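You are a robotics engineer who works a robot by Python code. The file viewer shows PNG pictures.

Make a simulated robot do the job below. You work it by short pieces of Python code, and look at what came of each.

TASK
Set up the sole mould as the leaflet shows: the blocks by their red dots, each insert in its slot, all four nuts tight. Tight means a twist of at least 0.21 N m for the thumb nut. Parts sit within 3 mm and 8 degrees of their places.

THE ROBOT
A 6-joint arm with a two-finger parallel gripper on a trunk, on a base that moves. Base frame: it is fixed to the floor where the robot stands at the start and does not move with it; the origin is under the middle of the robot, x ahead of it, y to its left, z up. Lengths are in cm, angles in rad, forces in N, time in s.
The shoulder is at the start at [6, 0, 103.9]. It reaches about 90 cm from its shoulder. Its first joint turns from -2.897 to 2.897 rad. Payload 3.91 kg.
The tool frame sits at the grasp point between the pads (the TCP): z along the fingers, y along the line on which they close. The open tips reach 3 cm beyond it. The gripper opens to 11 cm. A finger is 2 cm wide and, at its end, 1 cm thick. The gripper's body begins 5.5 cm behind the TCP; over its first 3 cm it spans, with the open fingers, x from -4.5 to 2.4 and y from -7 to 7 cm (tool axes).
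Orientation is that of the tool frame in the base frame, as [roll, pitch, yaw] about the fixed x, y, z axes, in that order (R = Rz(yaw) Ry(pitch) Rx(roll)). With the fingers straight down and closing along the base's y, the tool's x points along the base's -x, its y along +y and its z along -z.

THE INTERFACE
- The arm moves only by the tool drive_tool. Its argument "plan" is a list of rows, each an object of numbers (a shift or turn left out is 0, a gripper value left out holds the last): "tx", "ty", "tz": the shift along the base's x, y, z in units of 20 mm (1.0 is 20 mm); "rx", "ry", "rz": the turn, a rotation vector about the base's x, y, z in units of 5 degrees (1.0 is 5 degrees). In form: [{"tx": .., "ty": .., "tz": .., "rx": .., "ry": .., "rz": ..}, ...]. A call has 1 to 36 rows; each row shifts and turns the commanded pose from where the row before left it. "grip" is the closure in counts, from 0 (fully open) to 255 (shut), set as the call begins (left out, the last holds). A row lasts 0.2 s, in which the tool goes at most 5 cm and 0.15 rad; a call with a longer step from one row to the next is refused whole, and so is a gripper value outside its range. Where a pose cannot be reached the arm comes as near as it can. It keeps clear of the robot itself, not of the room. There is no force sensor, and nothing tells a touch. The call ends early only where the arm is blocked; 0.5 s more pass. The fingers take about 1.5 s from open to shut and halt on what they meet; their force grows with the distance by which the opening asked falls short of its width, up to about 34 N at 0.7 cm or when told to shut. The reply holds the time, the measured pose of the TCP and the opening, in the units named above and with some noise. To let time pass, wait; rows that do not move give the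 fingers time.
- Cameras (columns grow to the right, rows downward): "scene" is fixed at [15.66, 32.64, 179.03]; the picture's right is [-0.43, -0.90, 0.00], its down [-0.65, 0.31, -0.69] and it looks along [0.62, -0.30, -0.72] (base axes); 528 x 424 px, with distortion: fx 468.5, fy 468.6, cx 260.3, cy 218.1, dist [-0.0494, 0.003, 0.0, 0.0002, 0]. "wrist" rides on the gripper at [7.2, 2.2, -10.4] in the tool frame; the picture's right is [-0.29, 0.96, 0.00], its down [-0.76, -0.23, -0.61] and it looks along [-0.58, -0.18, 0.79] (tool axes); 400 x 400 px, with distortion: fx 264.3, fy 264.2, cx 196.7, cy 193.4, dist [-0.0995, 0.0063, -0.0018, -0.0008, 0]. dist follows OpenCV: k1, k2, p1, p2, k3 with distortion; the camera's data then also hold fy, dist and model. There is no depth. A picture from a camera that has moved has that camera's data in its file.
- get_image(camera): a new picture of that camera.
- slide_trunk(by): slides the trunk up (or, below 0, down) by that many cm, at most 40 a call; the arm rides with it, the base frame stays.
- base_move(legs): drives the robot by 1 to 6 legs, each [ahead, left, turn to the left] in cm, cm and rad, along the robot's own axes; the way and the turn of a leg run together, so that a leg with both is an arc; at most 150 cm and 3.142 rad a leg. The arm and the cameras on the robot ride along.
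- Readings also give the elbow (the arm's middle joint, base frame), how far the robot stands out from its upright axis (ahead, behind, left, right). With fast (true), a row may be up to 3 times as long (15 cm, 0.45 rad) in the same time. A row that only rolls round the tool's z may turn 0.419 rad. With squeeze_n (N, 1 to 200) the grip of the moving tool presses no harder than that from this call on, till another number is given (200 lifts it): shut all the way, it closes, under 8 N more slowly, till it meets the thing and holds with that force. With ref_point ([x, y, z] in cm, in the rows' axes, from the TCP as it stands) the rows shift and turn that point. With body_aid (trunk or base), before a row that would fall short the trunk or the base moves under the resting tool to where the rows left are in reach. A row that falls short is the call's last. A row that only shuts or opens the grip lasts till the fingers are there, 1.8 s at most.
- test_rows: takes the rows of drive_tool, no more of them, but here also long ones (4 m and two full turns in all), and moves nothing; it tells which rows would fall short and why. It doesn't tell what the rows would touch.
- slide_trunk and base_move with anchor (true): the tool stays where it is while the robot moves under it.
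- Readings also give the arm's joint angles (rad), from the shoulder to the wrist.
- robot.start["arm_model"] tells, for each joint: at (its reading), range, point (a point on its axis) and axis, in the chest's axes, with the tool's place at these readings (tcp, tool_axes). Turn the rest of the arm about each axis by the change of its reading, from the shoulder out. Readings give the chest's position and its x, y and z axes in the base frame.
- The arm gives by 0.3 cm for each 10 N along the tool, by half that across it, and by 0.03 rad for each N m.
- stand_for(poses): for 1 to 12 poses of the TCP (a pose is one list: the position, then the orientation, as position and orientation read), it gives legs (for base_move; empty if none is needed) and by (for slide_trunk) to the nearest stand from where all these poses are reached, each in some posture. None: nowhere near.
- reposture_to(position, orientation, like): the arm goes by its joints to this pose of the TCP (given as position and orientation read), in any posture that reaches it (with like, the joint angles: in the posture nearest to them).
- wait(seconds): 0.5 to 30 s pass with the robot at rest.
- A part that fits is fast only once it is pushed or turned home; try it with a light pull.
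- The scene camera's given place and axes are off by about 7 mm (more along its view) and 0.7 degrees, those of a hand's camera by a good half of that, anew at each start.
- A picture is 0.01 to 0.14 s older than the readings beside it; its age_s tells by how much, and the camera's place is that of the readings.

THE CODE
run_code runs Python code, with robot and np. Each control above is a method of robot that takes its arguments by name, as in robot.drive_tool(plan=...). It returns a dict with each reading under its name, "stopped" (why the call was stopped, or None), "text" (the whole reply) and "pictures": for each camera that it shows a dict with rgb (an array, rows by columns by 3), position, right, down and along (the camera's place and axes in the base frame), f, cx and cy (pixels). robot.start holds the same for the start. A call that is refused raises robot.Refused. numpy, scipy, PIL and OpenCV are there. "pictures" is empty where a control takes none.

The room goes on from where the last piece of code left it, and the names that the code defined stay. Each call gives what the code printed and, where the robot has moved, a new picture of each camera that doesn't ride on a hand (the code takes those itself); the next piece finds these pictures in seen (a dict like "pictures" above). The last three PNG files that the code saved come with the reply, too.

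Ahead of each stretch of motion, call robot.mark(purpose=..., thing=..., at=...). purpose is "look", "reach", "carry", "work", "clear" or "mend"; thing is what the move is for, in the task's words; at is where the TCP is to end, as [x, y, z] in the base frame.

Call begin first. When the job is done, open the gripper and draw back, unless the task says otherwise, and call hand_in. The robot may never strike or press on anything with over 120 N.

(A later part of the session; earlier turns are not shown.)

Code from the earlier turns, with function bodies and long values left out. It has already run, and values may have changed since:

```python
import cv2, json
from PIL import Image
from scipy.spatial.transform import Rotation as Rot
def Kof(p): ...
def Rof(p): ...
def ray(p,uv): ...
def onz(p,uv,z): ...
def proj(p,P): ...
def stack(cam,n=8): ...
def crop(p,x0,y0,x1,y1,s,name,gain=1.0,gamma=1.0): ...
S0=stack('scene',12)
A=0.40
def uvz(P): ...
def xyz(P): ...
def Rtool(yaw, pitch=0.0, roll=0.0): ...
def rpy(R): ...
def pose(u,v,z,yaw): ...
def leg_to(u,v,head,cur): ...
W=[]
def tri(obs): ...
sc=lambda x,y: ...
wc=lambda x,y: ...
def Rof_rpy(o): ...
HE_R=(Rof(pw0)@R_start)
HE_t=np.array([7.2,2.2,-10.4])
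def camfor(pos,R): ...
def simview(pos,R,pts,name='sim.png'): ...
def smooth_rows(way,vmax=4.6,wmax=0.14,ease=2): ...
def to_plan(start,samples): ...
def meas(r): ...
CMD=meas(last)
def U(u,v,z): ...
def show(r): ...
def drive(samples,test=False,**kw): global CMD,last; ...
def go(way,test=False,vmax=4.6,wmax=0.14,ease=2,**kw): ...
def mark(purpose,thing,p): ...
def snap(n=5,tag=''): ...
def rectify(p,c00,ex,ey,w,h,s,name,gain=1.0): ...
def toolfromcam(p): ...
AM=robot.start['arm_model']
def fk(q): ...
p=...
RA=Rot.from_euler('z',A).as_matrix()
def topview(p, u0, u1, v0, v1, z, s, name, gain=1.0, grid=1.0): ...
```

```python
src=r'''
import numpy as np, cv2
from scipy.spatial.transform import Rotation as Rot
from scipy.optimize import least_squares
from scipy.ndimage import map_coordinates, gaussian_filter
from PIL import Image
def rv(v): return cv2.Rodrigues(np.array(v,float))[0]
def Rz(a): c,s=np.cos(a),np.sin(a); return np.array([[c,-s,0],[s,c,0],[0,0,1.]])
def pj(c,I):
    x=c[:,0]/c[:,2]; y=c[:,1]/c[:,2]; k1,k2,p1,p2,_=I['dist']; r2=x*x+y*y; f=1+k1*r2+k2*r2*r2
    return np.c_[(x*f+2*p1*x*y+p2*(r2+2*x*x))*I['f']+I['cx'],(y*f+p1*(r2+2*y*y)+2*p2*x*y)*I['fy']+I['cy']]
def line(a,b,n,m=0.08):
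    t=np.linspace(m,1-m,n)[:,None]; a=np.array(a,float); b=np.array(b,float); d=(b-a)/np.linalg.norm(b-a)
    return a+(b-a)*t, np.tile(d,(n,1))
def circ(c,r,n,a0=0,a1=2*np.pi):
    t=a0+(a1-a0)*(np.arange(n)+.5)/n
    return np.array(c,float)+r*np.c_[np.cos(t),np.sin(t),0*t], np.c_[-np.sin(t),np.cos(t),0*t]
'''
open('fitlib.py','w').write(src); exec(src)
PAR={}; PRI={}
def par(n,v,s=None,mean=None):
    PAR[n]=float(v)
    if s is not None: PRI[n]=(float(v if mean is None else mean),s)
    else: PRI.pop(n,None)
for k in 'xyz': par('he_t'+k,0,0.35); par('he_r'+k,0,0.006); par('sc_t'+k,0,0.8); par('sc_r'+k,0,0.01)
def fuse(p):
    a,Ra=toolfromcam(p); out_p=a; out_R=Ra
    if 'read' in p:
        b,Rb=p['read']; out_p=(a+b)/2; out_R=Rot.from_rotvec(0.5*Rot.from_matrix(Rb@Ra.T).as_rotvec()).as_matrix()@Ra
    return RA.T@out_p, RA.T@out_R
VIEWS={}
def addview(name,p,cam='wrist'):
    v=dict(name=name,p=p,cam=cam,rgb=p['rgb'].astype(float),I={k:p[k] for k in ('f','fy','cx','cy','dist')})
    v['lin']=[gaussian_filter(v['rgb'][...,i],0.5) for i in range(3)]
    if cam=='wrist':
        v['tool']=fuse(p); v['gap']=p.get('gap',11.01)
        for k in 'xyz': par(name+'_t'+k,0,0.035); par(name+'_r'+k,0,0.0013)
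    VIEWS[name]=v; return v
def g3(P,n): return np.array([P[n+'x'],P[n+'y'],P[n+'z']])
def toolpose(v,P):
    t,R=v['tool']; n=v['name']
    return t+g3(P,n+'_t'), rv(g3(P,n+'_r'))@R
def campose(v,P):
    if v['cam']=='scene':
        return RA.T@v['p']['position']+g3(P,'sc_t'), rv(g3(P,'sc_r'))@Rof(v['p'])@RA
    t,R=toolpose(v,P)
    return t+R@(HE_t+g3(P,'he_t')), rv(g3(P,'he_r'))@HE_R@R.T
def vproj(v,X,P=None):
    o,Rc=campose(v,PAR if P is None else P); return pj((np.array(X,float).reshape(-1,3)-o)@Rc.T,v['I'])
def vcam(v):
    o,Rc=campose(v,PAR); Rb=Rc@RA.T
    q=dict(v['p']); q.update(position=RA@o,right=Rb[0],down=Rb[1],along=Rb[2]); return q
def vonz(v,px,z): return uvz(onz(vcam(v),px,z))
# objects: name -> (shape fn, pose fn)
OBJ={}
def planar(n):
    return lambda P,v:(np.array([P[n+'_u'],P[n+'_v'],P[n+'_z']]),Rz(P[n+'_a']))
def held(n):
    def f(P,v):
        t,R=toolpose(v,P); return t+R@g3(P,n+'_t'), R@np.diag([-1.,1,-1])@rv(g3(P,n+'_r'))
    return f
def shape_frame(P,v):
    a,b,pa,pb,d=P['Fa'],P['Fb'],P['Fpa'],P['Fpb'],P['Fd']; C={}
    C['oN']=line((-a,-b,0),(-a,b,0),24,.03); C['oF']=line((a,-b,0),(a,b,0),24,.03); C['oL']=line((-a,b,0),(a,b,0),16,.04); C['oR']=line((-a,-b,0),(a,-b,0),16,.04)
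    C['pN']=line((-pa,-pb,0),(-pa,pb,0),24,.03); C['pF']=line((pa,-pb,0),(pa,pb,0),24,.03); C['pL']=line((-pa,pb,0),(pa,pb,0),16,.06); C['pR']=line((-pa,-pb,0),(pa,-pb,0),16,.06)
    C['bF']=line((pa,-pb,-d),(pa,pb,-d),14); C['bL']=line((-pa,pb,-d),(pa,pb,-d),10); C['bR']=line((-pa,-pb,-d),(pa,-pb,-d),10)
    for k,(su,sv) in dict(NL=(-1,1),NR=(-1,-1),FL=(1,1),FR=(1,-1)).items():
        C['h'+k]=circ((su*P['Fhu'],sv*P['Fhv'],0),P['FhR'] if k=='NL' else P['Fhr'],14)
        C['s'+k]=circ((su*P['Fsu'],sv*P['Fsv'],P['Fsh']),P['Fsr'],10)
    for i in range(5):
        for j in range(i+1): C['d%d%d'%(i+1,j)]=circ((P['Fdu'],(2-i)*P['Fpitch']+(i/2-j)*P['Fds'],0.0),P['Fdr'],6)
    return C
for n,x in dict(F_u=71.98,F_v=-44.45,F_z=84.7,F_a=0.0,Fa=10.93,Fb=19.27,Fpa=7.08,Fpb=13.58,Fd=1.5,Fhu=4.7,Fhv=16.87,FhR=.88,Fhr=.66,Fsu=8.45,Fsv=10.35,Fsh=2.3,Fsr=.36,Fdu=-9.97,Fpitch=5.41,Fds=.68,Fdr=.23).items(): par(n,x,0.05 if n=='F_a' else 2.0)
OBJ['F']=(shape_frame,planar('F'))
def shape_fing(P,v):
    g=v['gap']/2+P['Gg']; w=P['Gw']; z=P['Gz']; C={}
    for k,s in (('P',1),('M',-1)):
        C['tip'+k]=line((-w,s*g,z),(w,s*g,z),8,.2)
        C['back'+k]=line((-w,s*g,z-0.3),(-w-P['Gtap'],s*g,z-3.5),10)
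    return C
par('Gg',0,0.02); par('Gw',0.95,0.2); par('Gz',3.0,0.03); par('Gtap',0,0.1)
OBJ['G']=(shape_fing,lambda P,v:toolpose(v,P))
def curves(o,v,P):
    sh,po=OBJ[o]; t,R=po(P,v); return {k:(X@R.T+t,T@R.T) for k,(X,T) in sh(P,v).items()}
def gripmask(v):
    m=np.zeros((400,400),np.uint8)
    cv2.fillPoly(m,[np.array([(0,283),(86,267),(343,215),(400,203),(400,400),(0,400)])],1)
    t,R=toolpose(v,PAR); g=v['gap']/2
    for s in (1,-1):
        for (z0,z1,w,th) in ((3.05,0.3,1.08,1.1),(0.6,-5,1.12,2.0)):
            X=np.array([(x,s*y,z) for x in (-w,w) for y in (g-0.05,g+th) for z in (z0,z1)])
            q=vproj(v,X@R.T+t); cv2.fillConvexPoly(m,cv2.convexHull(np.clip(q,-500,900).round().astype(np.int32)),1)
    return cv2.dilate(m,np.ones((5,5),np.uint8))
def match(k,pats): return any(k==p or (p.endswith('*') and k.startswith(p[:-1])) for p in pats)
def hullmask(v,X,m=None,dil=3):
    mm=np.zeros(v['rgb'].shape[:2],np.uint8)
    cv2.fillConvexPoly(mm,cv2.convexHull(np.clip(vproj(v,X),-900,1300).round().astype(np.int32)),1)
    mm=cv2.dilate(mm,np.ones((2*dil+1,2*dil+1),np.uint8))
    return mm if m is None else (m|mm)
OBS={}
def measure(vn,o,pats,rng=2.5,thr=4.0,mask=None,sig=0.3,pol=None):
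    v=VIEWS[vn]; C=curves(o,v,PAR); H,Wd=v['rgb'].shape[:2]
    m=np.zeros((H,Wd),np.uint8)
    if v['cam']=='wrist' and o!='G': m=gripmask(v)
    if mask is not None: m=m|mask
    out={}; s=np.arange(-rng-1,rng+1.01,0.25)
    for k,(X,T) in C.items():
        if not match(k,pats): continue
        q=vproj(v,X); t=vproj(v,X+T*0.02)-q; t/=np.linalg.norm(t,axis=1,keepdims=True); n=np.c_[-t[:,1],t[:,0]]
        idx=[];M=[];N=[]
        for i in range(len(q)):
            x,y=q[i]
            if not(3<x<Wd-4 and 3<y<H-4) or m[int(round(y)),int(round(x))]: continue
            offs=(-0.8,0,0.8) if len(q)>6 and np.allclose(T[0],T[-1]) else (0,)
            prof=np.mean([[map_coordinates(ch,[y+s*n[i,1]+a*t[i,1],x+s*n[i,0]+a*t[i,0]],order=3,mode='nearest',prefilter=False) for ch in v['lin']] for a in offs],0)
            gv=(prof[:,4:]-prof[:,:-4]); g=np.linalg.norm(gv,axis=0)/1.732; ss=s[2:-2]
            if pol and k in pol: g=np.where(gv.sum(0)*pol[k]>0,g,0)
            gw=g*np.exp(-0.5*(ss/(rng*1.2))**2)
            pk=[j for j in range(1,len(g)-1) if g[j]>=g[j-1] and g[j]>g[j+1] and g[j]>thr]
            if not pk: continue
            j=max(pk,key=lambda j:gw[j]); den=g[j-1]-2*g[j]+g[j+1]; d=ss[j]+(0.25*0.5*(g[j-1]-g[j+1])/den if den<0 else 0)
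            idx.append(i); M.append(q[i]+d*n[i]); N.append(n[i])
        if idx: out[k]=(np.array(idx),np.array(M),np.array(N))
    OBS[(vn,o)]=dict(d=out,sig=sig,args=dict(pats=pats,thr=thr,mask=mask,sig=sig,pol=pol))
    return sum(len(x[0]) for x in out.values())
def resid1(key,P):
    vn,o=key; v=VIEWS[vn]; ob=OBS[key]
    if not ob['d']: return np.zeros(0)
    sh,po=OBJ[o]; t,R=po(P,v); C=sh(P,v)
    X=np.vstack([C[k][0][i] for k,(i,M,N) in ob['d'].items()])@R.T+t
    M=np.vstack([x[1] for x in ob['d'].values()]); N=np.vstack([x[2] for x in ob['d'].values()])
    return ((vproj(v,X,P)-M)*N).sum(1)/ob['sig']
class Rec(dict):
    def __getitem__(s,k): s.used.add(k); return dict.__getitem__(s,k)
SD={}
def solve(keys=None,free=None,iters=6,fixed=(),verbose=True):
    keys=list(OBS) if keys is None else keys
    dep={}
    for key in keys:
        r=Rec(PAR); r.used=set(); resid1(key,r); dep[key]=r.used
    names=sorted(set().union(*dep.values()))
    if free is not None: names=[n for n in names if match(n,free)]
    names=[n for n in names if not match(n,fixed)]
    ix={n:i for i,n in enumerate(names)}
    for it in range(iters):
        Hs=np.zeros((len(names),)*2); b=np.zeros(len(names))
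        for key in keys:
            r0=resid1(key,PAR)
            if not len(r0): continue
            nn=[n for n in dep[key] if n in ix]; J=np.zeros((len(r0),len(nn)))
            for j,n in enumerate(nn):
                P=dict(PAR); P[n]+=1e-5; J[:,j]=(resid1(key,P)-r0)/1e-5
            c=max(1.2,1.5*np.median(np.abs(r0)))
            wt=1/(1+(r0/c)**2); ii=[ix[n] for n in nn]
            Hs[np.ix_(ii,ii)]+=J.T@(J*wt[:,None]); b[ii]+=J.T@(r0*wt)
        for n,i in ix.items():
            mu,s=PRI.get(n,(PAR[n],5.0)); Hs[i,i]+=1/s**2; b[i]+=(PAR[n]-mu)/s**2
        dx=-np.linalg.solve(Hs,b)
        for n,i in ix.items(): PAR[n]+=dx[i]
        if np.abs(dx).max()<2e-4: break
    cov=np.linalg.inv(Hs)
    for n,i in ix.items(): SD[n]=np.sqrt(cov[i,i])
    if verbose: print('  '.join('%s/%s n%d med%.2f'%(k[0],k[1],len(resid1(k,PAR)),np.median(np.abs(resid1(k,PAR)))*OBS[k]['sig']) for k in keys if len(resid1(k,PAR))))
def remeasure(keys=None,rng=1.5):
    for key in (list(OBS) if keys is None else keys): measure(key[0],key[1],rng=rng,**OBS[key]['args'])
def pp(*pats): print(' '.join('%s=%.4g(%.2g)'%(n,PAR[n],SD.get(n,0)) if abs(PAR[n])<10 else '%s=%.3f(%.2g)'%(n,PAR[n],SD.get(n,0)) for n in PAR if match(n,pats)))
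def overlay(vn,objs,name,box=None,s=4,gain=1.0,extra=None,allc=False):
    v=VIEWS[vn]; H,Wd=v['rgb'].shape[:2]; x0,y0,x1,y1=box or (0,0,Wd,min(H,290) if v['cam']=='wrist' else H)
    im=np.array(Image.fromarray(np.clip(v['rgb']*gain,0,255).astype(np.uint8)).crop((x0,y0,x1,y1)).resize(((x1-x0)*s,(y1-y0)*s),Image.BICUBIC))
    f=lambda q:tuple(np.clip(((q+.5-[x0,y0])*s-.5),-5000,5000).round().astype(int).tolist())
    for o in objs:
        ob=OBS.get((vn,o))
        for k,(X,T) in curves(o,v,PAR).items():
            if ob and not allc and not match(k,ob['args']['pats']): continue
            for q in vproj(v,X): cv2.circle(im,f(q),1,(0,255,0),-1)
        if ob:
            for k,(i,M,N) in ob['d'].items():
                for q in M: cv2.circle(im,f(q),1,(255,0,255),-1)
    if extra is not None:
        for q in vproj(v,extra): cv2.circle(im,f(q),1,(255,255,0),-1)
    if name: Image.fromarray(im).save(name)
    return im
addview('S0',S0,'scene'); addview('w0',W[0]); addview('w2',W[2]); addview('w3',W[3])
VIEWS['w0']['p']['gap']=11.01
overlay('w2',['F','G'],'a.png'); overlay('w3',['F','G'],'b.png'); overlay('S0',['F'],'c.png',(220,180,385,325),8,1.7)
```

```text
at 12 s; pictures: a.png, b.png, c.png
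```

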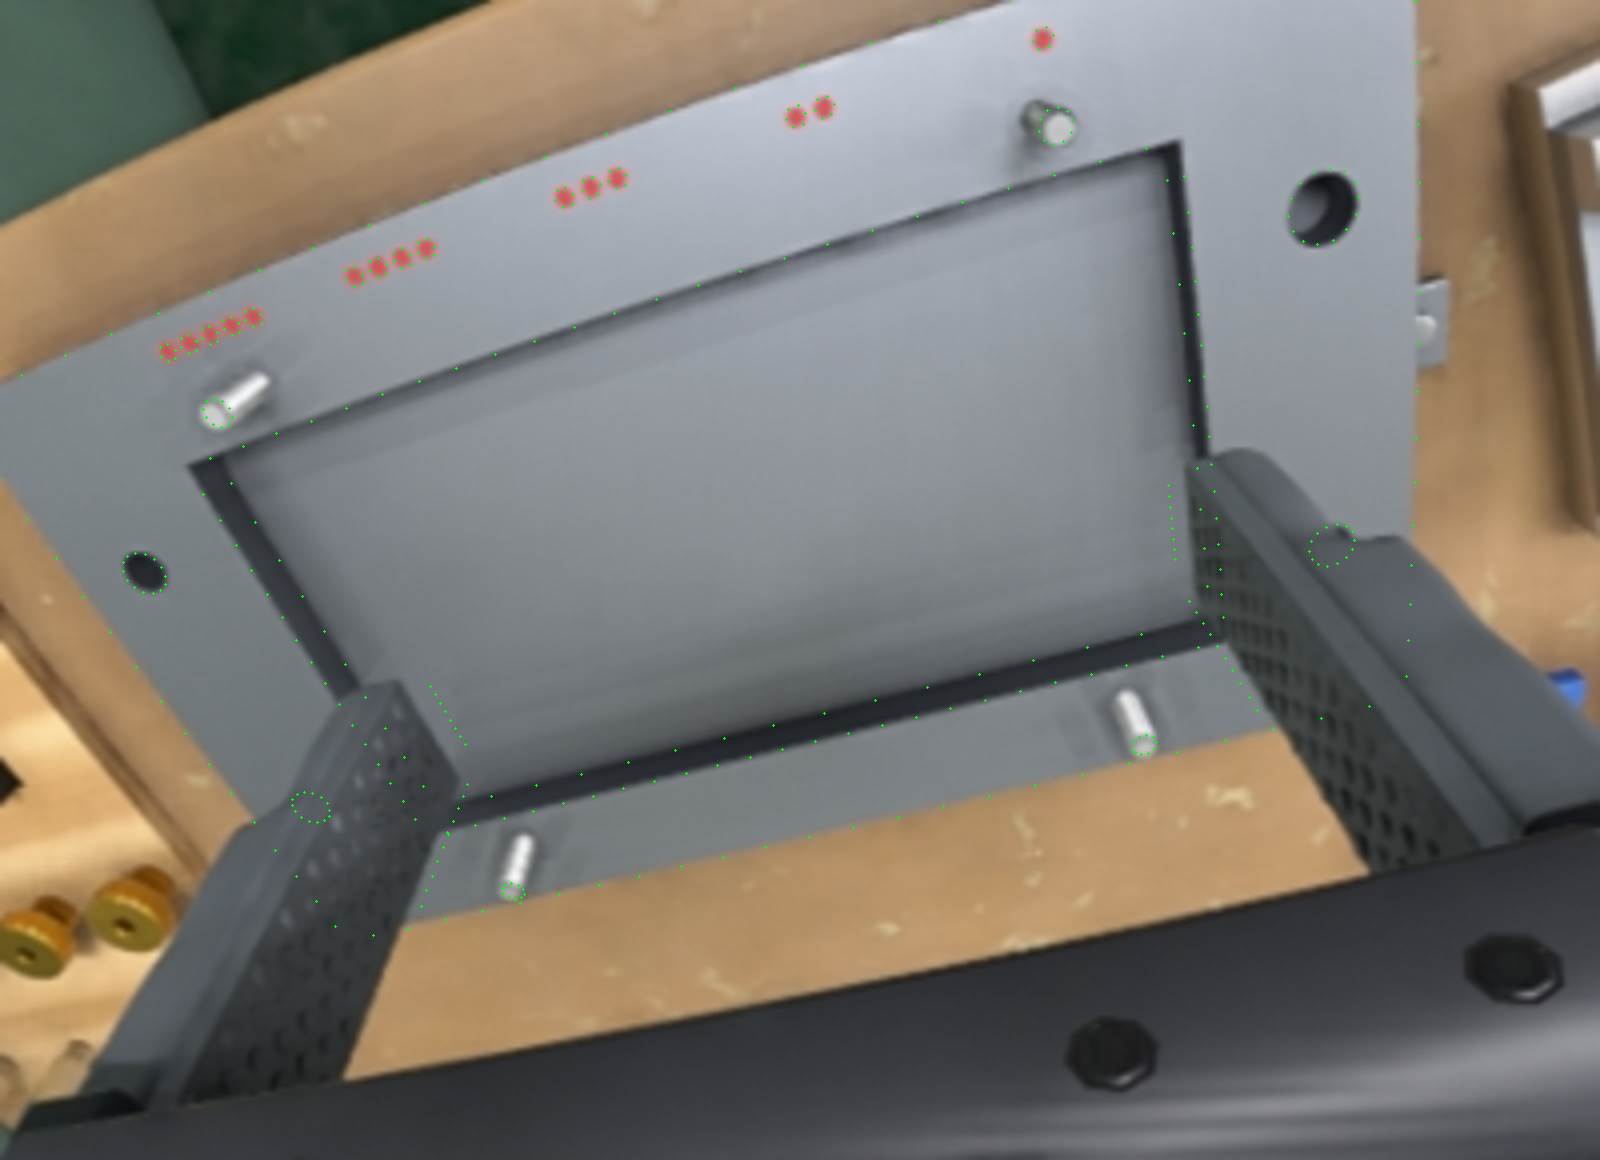

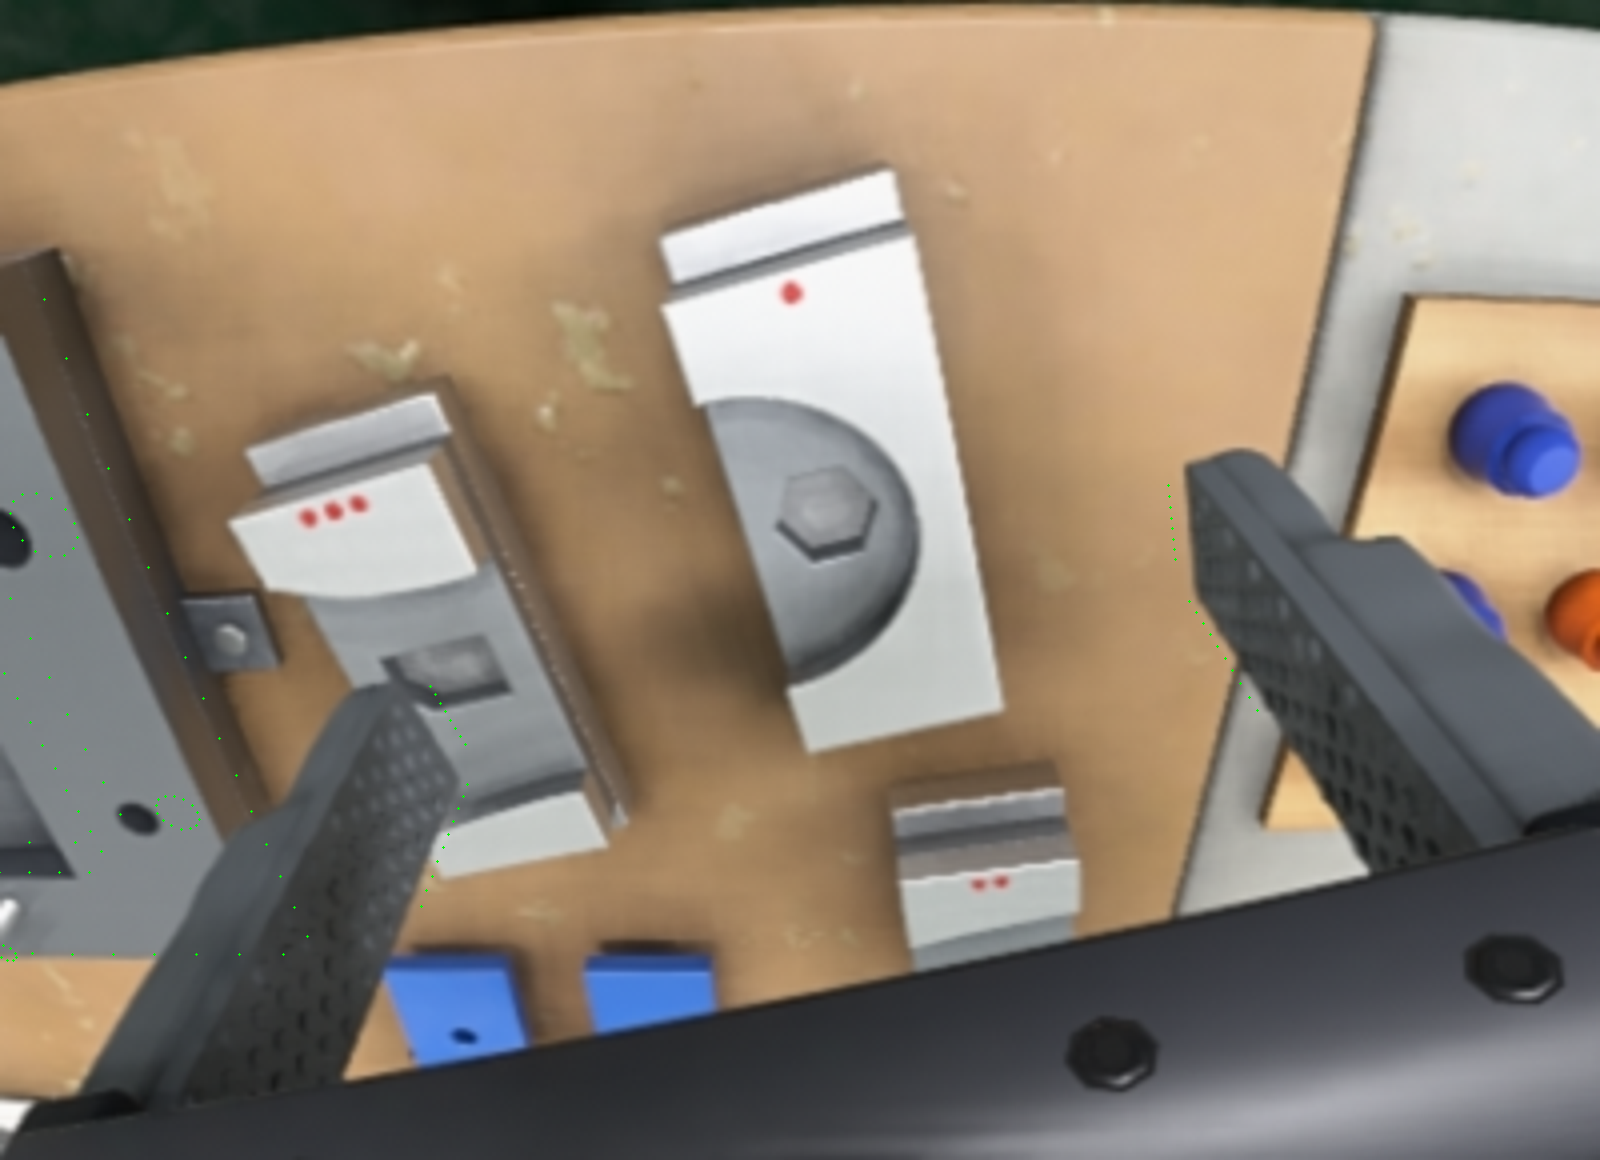

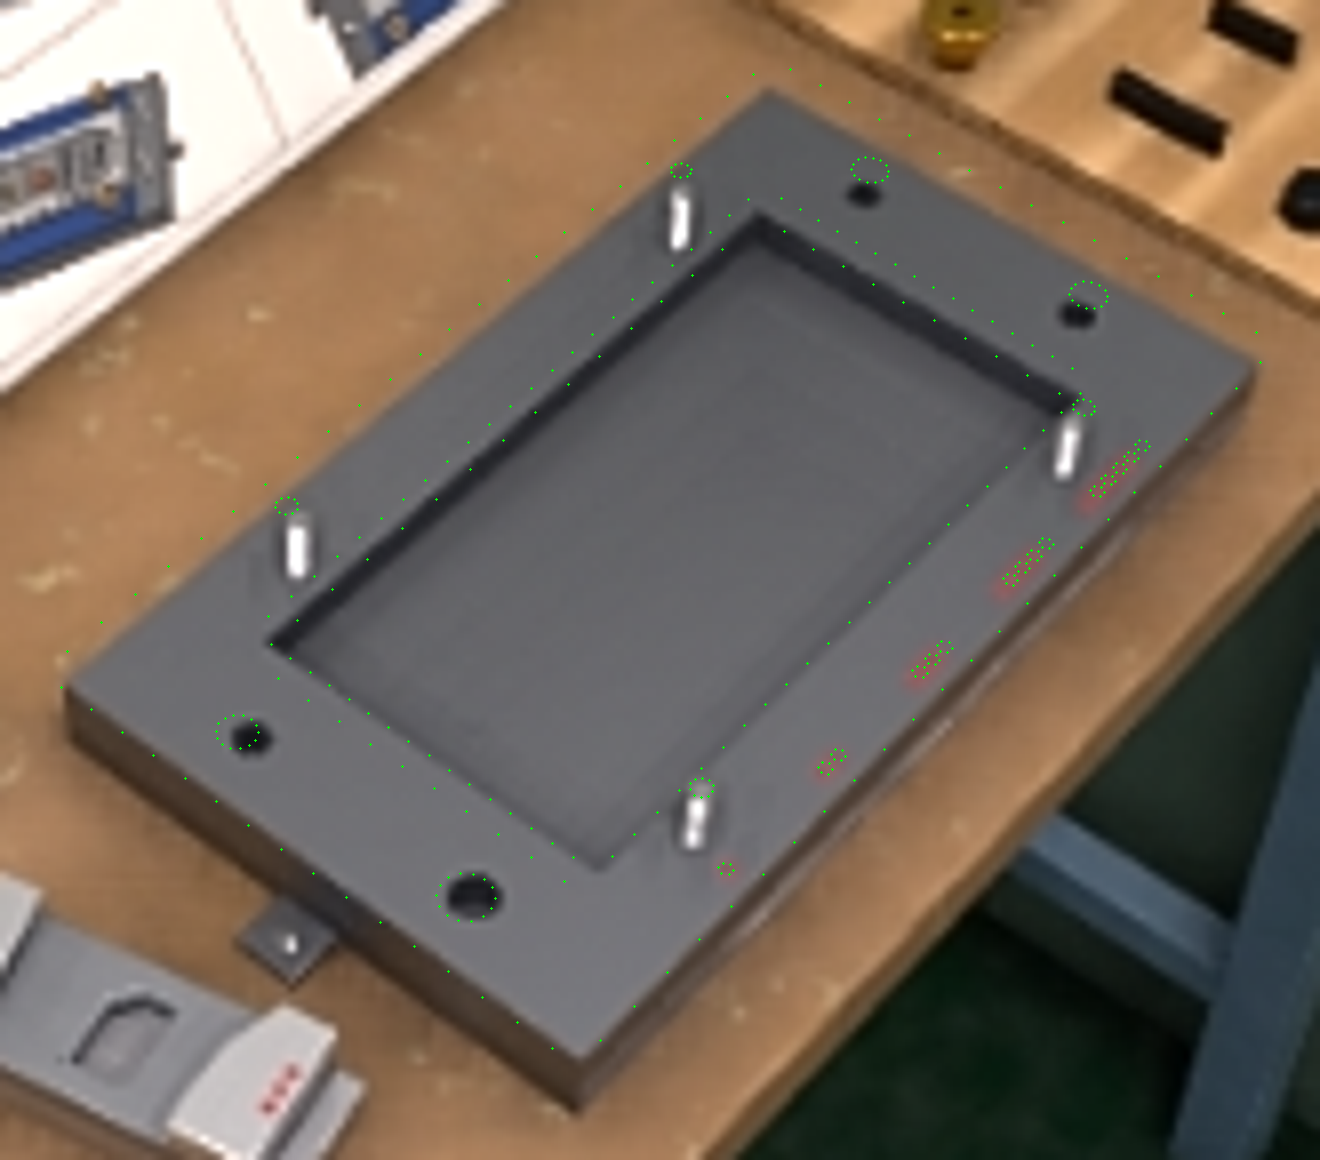

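```python
def pointobs(vn,o,d,sig=0.7):
    # d: curve -> pixel of the curve's centre (object gets extra 'c_'+curve points)
    out={}
    for k,px in d.items(): out[k]=(np.array([0,0]),np.array([px,px],float),np.eye(2))
    OBS[(vn,o)]=dict(d=out,sig=sig,args=dict(pats=list(d),thr=0,mask=None,sig=sig,pol=None),point=True)
def shape_fp(P,v):
    C=shape_frame(P,v); D={k:(X.mean(0)[None],T[:1]) for k,(X,T) in C.items() if k[0] in 'hsd'}
    for k,(su,sv) in dict(NL=(-1,1),NR=(-1,-1),FL=(1,1),FR=(1,-1)).items():
        D['o'+k]=(np.array([[su*P['Fa'],sv*P['Fb'],0]]),np.array([[1.,0,0]])); D['p'+k]=(np.array([[su*P['Fpa'],sv*P['Fpb'],0]]),np.array([[1.,0,0]]))
    return D
OBJ['Fp']=(shape_fp,planar('F'))
c4=lambda x,y:(x/4-.5,y/4-.5)
pointobs('w2','Fp',dict(hNL=c4(1322,209),hNR=c4(145,571),pNL=c4(1182,139),pNR=c4(186,466),d10=c4(1043,39),d31=c4(590,187),sNL=c4(1057,128),sNR=c4(215,414),sFL=c4(1143,744),sFR=c4(511,889)))
pointobs('w3','Fp',dict(hFL=c4(138,819),pFL=c4(76,878)))
pointobs('w0','Fp',dict(hFR=wc(593,655),hNR=wc(547,545),hNL=wc(1129,399),oNR=wc(472,467),oFR=wc(587,722),oNL=wc(1179,280),d10=wc(1023,338)))
pointobs('S0','Fp',dict(hFR=sc(972,218),hNR=sc(1212,354),hNL=sc(533,1008),hFL=sc(283,830),oNR=sc(1415,412),oFR=sc(866,100),oNL=sc(655,1195),oFL=sc(75,775),pFL=sc(300,720),pFR=sc(855,238)))
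measure('w2','G',['tip*','back*'],rng=7,thr=10); measure('w3','G',['tipP','backP'],rng=7,thr=10)
solve(iters=15); pp('he*','sc*','F*','G*')
for vn in ('w0','w2','w3','S0'): OBS.pop((vn,'Fp'))
measure('w2','F',['o*','p*','b*','h*','d*','sN*']); measure('w3','F',['oL','oF','pF','hFL','hNL','bF']); measure('w0','F',['oN','oF','oR','pF','pR','bF','h*','d10','oL']); measure('S0','F',['oF','oR','oL','pF','pR','h*','bF','bR','oN'],rng=1.5)
measure('w2','G',['tip*','back*'],rng=2,thr=10); measure('w3','G',['tipP','backP'],rng=2,thr=10)
solve(); remeasure(); solve(); pp('he*','sc*','F*','G*','w*')
overlay('w2',['F','G'],'a.png'); overlay('w0',['F'],'b.png',(120,60,400,260),5); overlay('S0',['F'],'c.png',(220,180,385,325),6,1.7)
```

```text
w2/Fp n20 med0.12  w3/Fp n4 med0.14  w0/Fp n14 med0.16  S0/Fp n20 med0.13  w2/G n30 med0.06  w3/G n18 med0.08
he_tx=-0.1478(0.17) he_rx=0.003134(0.0032) sc_tx=0.1389(0.6) sc_rx=-0.002476(0.0049) he_ty=-0.01944(0.039) he_ry=5.806e-05(0.0026) sc_ty=-0.2964(0.47) sc_ry=-0.0005724(0.0048) he_tz=0.7401(0.06) he_rz=0.00126(0.001) sc_tz=-0.02119(0.62) sc_rz=-0.001743(0.0046) F_u=71.745(0.19) F_v=-44.338(0.07) F_z=85.001(0.1) F_a=-0.002212(0.0023) Fa=10.498(0.071) Fb=18.439(0.073) Fpa=6.836(0.057) Fpb=13.089(0.058) Fd=1.5(2) Fhu=4.522(0.047) Fhv=16.220(0.051) FhR=0.88(2) Fhr=0.66(2) Fsu=8.111(0.052) Fsv=10.005(0.061) Fsh=2.219(0.12) Fsr=0.36(2) Fdu=-9.602(0.061) Fpitch=5.212(0.033) Fds=0.68(2) Fdr=0.23(2) Gg=0.006329(0.02) Gw=0.9125(0.16) Gz=2.995(0.03) Gtap=0.006696(0.027)
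w2/G n31 med0.06  w3/G n18 med0.10  w2/F n280 med0.08  w3/F n33 med0.07  w0/F n150 med0.07  S0/F n200 med0.05
w2/G n31 med0.05  w3/G n18 med0.09  w2/F n280 med0.08  w3/F n34 med0.06  w0/F n150 med0.07  S0/F n200 med0.05
he_tx=-0.1471(0.16) he_rx=0.00234(0.0014) sc_tx=0.2276(0.25) sc_rx=-0.008375(0.0023) he_ty=0.01338(0.02) he_ry=0.002402(0.0013) sc_ty=-0.05567(0.17) sc_ry=-0.003384(0.0019) he_tz=0.7301(0.056) he_rz=0.001034(0.00079) sc_tz=-0.9577(0.31) sc_rz=-0.004103(0.0014) F_u=71.719(0.18) F_v=-44.378(0.034) F_z=85.003(0.076) F_a=-0.003319(0.0012) Fa=10.496(0.019) Fb=18.528(0.028) Fpa=6.847(0.014) Fpb=13.074(0.02) Fd=1.607(0.014) Fhu=4.496(0.011) Fhv=16.208(0.025) FhR=0.8177(0.0068) Fhr=0.5925(0.0062) Fsu=8.104(0.021) Fsv=9.983(0.023) Fsh=2.463(0.047) Fsr=0.2805(0.0064) Fdu=-9.588(0.018) Fpitch=5.208(0.0086) Fds=0.6567(0.0046) Fdr=0.1891(0.0031) Gg=0.007974(0.02) Gw=0.9004(0.16) Gz=2.993(0.03) Gtap=-0.008765(0.029) w0_tx=-0.005636(0.03) w0_rx=7.988e-05(0.001) w0_ty=0.013(0.032) w0_ry=-0.0002596(0.001) w0_tz=0.01365(0.031) w0_rz=0.0004759(0.00088) w2_tx=0.02048(0.027) w2_rx=-0.0005278(0.00086) w2_ty=-0.01235(0.029) w2_ry=-8.464e-05(0.001) w2_tz=0.0009893(0.027) w2_rz=-0.0003484(0.00092) w3_tx=-0.0152(0.031) w3_rx=0.0001852(0.0012) w3_ty=-0.0005662(0.033) w3_ry=0.0002929(0.0011) w3_tz=-0.0129(0.032) w3_rz=-0.0002891(0.0011)
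at 12 s; pictures: a.png, b.png, c.png
```

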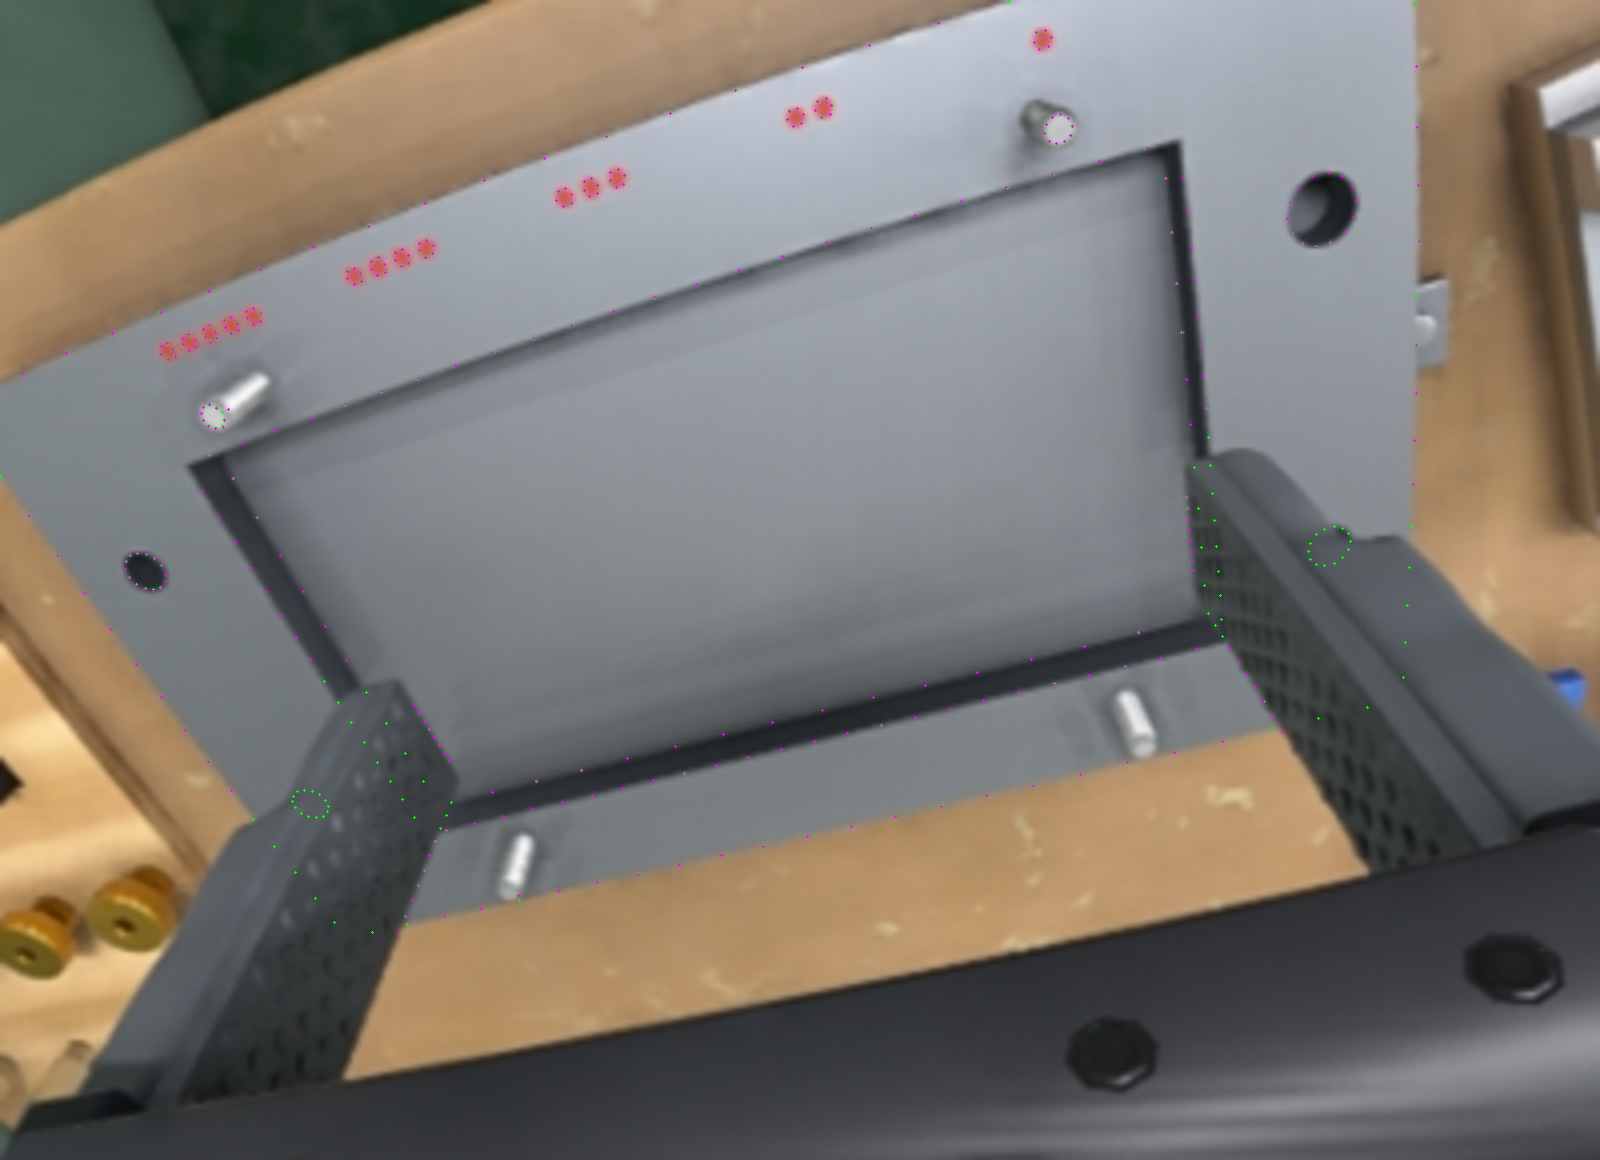

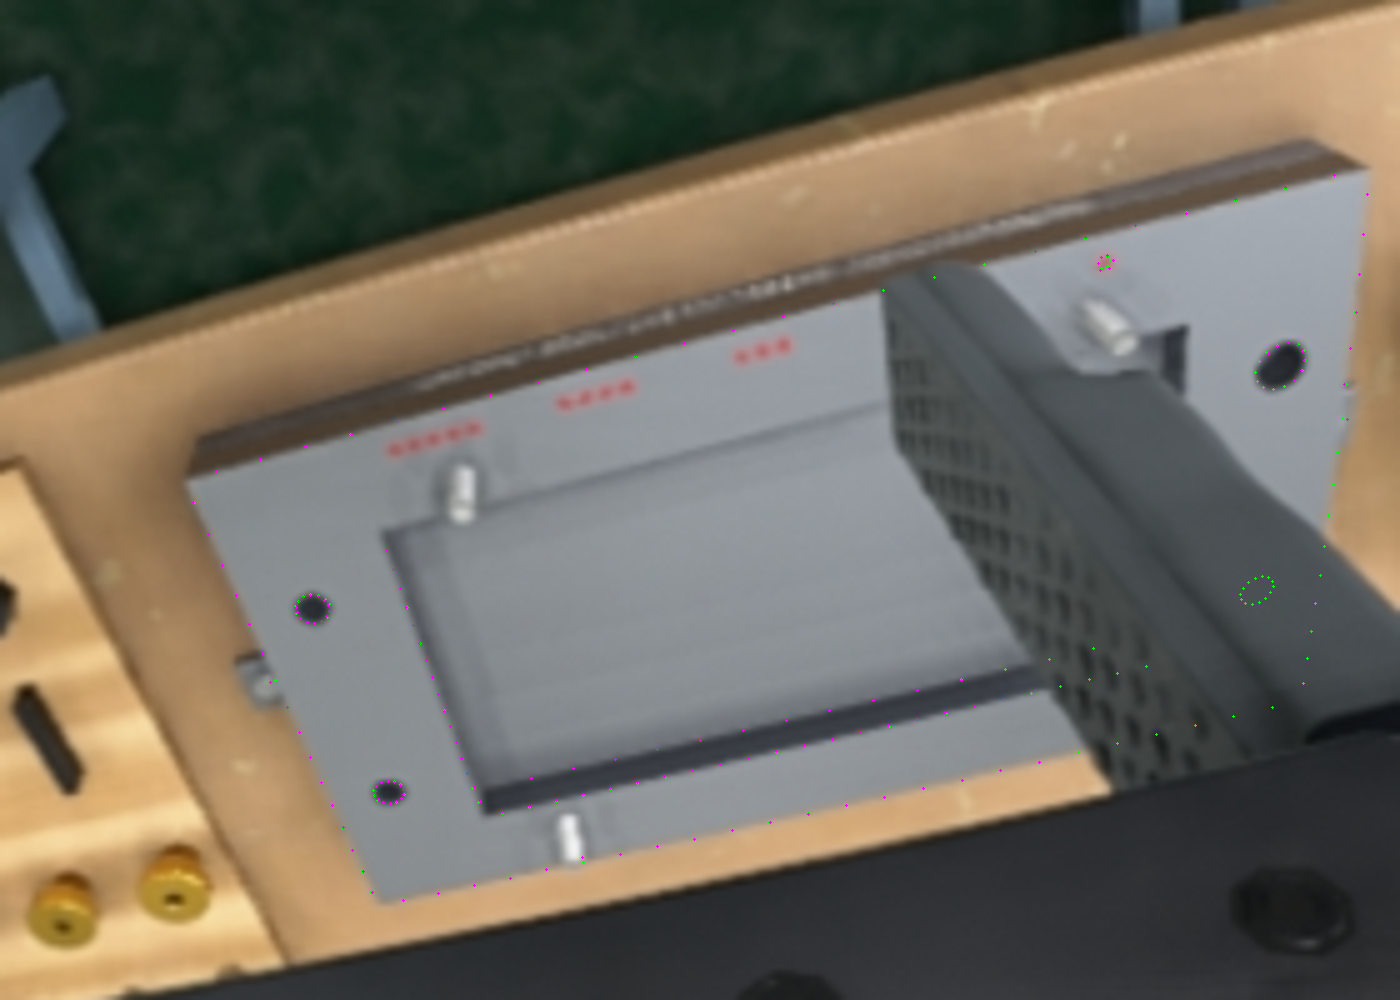

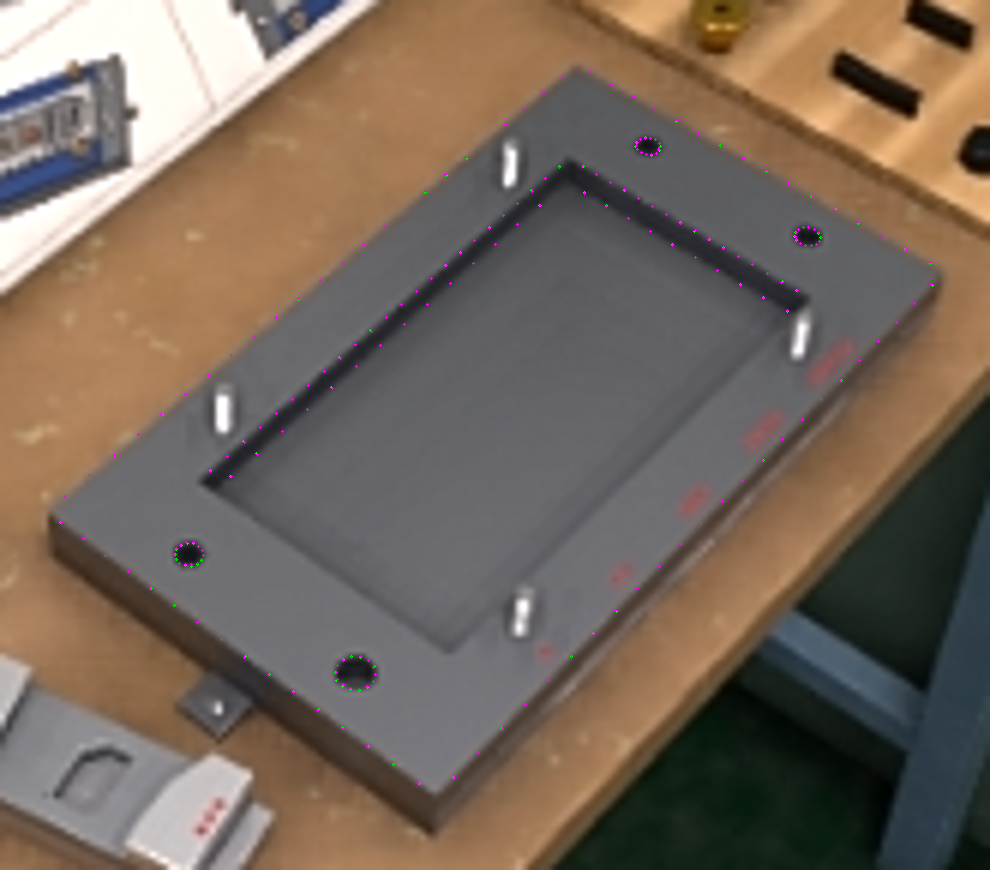

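```python
def shape_fc(P,v):
    g=v['gap']/2+P['Gg']; w=P['Gw']; z=P['Gz']; e=np.array([[1.,0,0]])
    return {'Pn':(np.array([[w,g,z]]),e),'Pf':(np.array([[-w,g,z]]),e),'Mn':(np.array([[w,-g,z]]),e),'Mf':(np.array([[-w,-g,z]]),e)}
OBJ['Gc']=(shape_fc,lambda P,v:toolpose(v,P))
pointobs('w2','Gc',dict(Pn=c4(1185,465),Pf=c4(1197,598),Mn=c4(401,680),Mf=c4(460,778)),sig=0.4)
# block rims: distance from centre of the cavity wall at left(+)/right(-) side, near / far
RIM={1:((0,0),(3.7,3.7)),2:((3.7,3.7),(3.0,3.8)),3:((3.0,3.8),(3.9,4.3)),4:((3.9,4.3),(4.6,4.5)),5:((4.6,4.5),(0,0))}
def mk_block(k):
    def sh(P,v):
        L,Wd,l,h1,h,hc=P['BL'],P['BW'],P['Bl'],P['Bh1'],P['Bh'],P['Bhc']; C={}
        C['tN']=line((-l,-Wd,h),(-l,Wd,h),12); C['tF']=line((l,-Wd,h),(l,Wd,h),12)
        C['fN']=line((-L,-Wd,h1),(-L,Wd,h1),12); C['fF']=line((L,-Wd,h1),(L,Wd,h1),12)
        C['gN']=line((-L,-Wd,0),(-L,Wd,0),10); C['gF']=line((L,-Wd,0),(L,Wd,0),10)
        for s,nm,(rn,rf) in ((1,'L',RIM[k][0]),(-1,'R',RIM[k][1])):
            C['t'+nm+'n']=line((-l,s*Wd,h),(-rn-0.1,s*Wd,h),max(3,int(2.5*(l-rn))),.12); C['t'+nm+'f']=line((rf+0.1,s*Wd,h),(l,s*Wd,h),max(3,int(2.5*(l-rf))),.12)
            C['f'+nm+'n']=line((-L,s*Wd,h1),(-l-0.2,s*Wd,h1),3,.25)
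            C['g'+nm]=line((-L,s*Wd,0),(L,s*Wd,0),14)
            if rn: C['c'+nm]=line((-rn+1.0,s*Wd,hc),(rf-0.2,s*Wd,hc),12)
        for j in range(k): C['d%d'%j]=circ((P['Bdu'],((k-1)/2-j)*P['Bds'],h),P['Bdr'],6)
        if k==1:
            r=P['Hr']; c=np.array([P['Hu'],P['Hv'],hc]); V=[c+r*np.array([np.sin(a),np.cos(a),0]) for a in np.arange(7)*np.pi/3]
            for j in range(6): C['s%d'%j]=line(V[j],V[j+1],4,.25)
        if k==2: C['s0']=circ((P['Cu'],P['Cv'],hc),P['Cr'],16)
        if k==3:
            a,b,c=P['Ra'],P['Rb'],P['Rc']; o=np.array([P['Ru'],P['Rv'],hc])
            V=[o+np.array([x,y,0]) for x,y in ((-a,b),(a,b),(a,-b+c),(a-c,-b),(-a,-b),(-a,b))]
            for j in range(5): C['s%d'%j]=line(V[j],V[j+1],5,.2)
        for nm in {4:('S1','S2'),5:('S3',)}.get(k,()):
            a,b=P[nm+'a'],P['Sb']; o=np.array([P[nm+'u'],P[nm+'v'],hc])
            V=[o+np.array([x,y,0]) for x,y in ((-a,b),(a,b),(a,-b),(-a,-b),(-a,b))]
            for j in range(4): C['s%s%d'%(nm,j)]=line(V[j],V[j+1],10 if j%2==0 else 2,.1 if j%2==0 else .4)
        return C
    return sh
for n,x in dict(BL=6.78,BW=2.56,Bl=5.8,Bh1=1.6,Bh=3.4,Bhc=2.4,Bdu=-5.35,Bds=.65,Bdr=.19,Hr=1.2,Hu=0,Hv=-0.4,Cu=0,Cv=0,Cr=.95,Ra=1.05,Rb=1.65,Rc=.8,Ru=0,Rv=0,S1a=3.05,S2a=2.45,S3a=1.85,Sb=.35,S1u=0,S2u=0,S3u=0,S1v=1.4,S2v=-1.2,S3v=1.1).items(): par(n,x,0.5)
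par('Tz',82.4,1.0)
def ontable(n): return lambda P,v:(np.array([P[n+'_u'],P[n+'_v'],P['Tz']]),Rz(P[n+'_a']))
def mk_blockpts(k):
    def sh(P,v):
        L,Wd,l,h1,h=P['BL'],P['BW'],P['Bl'],P['Bh1'],P['Bh']; D={}; e=np.array([[1.,0,0]])
        for nm,(su,sv) in dict(NL=(-1,1),NR=(-1,-1),FL=(1,1),FR=(1,-1)).items():
            D['t'+nm]=(np.array([[su*l,sv*Wd,h]]),e); D['f'+nm]=(np.array([[su*L,sv*Wd,h1]]),e); D['g'+nm]=(np.array([[su*L,sv*Wd,0]]),e)
        return D
    return sh
for k,(u,v,a) in {1:(68,-7.3,.22),2:(84,-2,.13),3:(72,-18,.22),4:(105,-5,-.1),5:(106,-81,0)}.items():
    n='B%d'%k; par(n+'_u',u); par(n+'_v',v); par(n+'_a',a); OBJ[n]=(mk_block(k),ontable(n)); OBJ[n+'p']=(mk_blockpts(k),ontable(n))
c7=lambda x,y:(x/7+75-.5,y/7+210-.5)
pointobs('w3','B1p',dict(tNL=c4(913,236),tNR=c4(663,306),tFL=c4(1003,709),tFR=c4(807,753),fNL=c4(892,170),fNR=c4(661,239)))
pointobs('w3','B3p',dict(tNL=c4(428,462),tNR=c4(228,523),tFL=c4(608,845),tFR=c4(443,877),fNL=c4(433,394),fNR=c4(246,453),gNL=c4(447,376)))
pointobs('w3','B2p',dict(tNL=c4(1079,859),tNR=c4(901,880),fNL=c4(1061,789),fNR=c4(894,811),gNL=c4(1056,763)))
pointobs('S0','B1p',dict(tFR=c7(875,830),tFL=c7(785,968),tNL=c7(1107,1122),tNR=c7(1185,990),fNR=c7(1217,1034),fNL=c7(1130,1168)))
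pointobs('S0','B2p',dict(tFR=c7(453,632),tFL=c7(340,745),tNL=c7(612,918),tNR=c7(714,797),fNR=c7(743,848),fNL=c7(637,962)))
pointobs('S0','B3p',dict(tFR=c7(1020,553),tFL=c7(930,662),tNL=c7(1236,813),tNR=c7(1310,692),fNR=c7(1336,738),fNL=c7(1262,857)))
pointobs('S0','B4p',dict(tFR=c7(190,255),tFL=c7(85,325),tNL=c7(265,500),tNR=c7(383,418),fNR=c7(410,468),fNL=c7(297,550)),sig=1.0)
solve(iters=12); pp('he*','sc*','F_*','G*','B*','Tz')
for k in [k for k in OBS if k[1].startswith('B') and k[1].endswith('p')]: OBS.pop(k)
measure('w3','B1',['t*','fN','fLn','fRn','cR','d*','s*'],rng=2); measure('w3','B3',['tN','tF','tL*','tRn','fN','fRn','fLn','d*','cL','cR','s*'],rng=2); measure('w3','B2',['tN','fN','gN','d*','tLn','tRn'],rng=2)
for k in (1,2,3): measure('S0','B%d'%k,['tF','tN','tL*','tR*','fN','cR','fRn']+(['s*'] if k==2 else []),rng=1.2)
solve(); remeasure([k for k in OBS if k[1][0]=='B'],1.2); solve(); pp('he*','sc*','F_*','G*','B*','Tz','H*','R*','C*')
overlay('w3',['B1','B2','B3'],'a.png',(40,30,290,250),6); overlay('S0',['B1','B2','B3','B4'],'c.png',(75,235,275,390),7,1.5)
```

```text
w2/G n31 med0.05  w3/G n18 med0.10  w2/F n280 med0.08  w3/F n34 med0.06  w0/F n150 med0.07  S0/F n200 med0.05  w2/Gc n8 med0.30  w3/B1p n12 med0.18  w3/B3p n14 med0.23  w3/B2p n10 med0.10  S0/B1p n12 med0.28  S0/B2p n12 med0.26  S0/B3p n12 med0.15  S0/B4p n12 med0.31
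he_tx=-0.1878(0.034) he_rx=0.002433(0.0014) sc_tx=0.2786(0.21) sc_rx=-0.008333(0.0022) he_ty=0.01205(0.019) he_ry=0.0023(0.0012) sc_ty=-0.03907(0.16) sc_ry=-0.003454(0.0018) he_tz=0.7286(0.056) he_rz=0.001214(0.00074) sc_tz=-0.9388(0.3) sc_rz=-0.004145(0.0013) F_u=71.769(0.055) F_v=-44.377(0.033) F_z=84.999(0.073) F_a=-0.003254(0.0011) Gg=0.008645(0.02) Gw=0.9427(0.012) Gz=2.993(0.03) Gtap=-0.007295(0.025) BL=6.726(0.055) BW=2.569(0.02) Bl=5.793(0.036) Bh1=1.276(0.12) Bh=3.365(0.13) Bhc=2.4(0) Bdu=-5.35(0) Bds=0.65(0) Bdr=0.19(0) Tz=81.971(0.18) B1_u=68.001(0.08) B1_v=-7.294(0.047) B1_a=0.2295(0.0044) B2_u=84.389(0.15) B2_v=-2.539(0.082) B2_a=0.1393(0.0099) B3_u=72.249(0.099) B3_v=-18.007(0.067) B3_a=0.2194(0.0054) B4_u=105.477(0.23) B4_v=-6.047(0.15) B4_a=-0.01541(0.019) B5_u=106.000(0) B5_v=-81.000(0) B5_a=0(0)
w2/G n31 med0.05  w3/G n18 med0.10  w2/F n280 med0.07  w3/F n34 med0.07  w0/F n150 med0.07  S0/F n200 med0.05  w2/Gc n8 med0.30  w3/B1 n118 med0.07  w3/B3 n104 med0.08  w3/B2 n57 med0.10  S0/B1 n89 med0.09  S0/B2 n87 med0.08  S0/B3 n68 med0.08
w2/G n31 med0.05  w3/G n18 med0.10  w2/F n280 med0.07  w3/F n34 med0.06  w0/F n150 med0.07  S0/F n200 med0.05  w2/Gc n8 med0.30  w3/B1 n122 med0.07  w3/B3 n106 med0.07  w3/B2 n58 med0.08  S0/B1 n89 med0.08  S0/B2 n89 med0.09  S0/B3 n70 med0.08
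he_tx=-0.1975(0.032) he_rx=0.001682(0.0013) sc_tx=0.5615(0.17) sc_rx=-0.00697(0.0017) he_ty=0.01342(0.018) he_ry=0.002573(0.0011) sc_ty=-0.01211(0.13) sc_ry=-0.005443(0.0016) he_tz=0.7228(0.056) he_rz=0.001143(0.00073) sc_tz=-0.9002(0.25) sc_rz=-0.003346(0.0011) F_u=71.752(0.053) F_v=-44.383(0.033) F_z=84.989(0.072) F_a=-0.003503(0.001) Gg=0.008758(0.02) Gw=0.9428(0.012) Gz=2.993(0.03) Gtap=-0.005424(0.025) BL=6.778(0.018) BW=2.597(0.0065) Bl=5.82(0.015) Bh1=1.439(0.025) Bh=3.568(0.028) Bhc=2.446(0.033) Bdu=-5.342(0.017) Bds=0.6599(0.012) Bdr=0.1853(0.0055) Hr=1.302(0.0081) Hu=-0.0738(0.014) Hv=-0.5836(0.0097) Cu=0.03059(0.033) Cv=-0.01387(0.029) Cr=0.9452(0.019) Ra=0.9497(0.012) Rb=1.597(0.35) Rc=0.7999(0.5) Ru=-0.01381(0.017) Rv=-0.05335(0.35) Tz=81.787(0.096) B1_u=68.007(0.055) B1_v=-7.269(0.037) B1_a=0.2302(0.0015) B2_u=84.361(0.09) B2_v=-2.561(0.051) B2_a=0.1383(0.0027) B3_u=72.234(0.062) B3_v=-17.988(0.037) B3_a=0.2187(0.0018) B4_u=105.477(0.23) B4_v=-6.047(0.15) B4_a=-0.01541(0.019) B5_u=106.000(0) B5_v=-81.000(0) B5_a=0(0)
at 12 s; pictures: a.png, c.png
```

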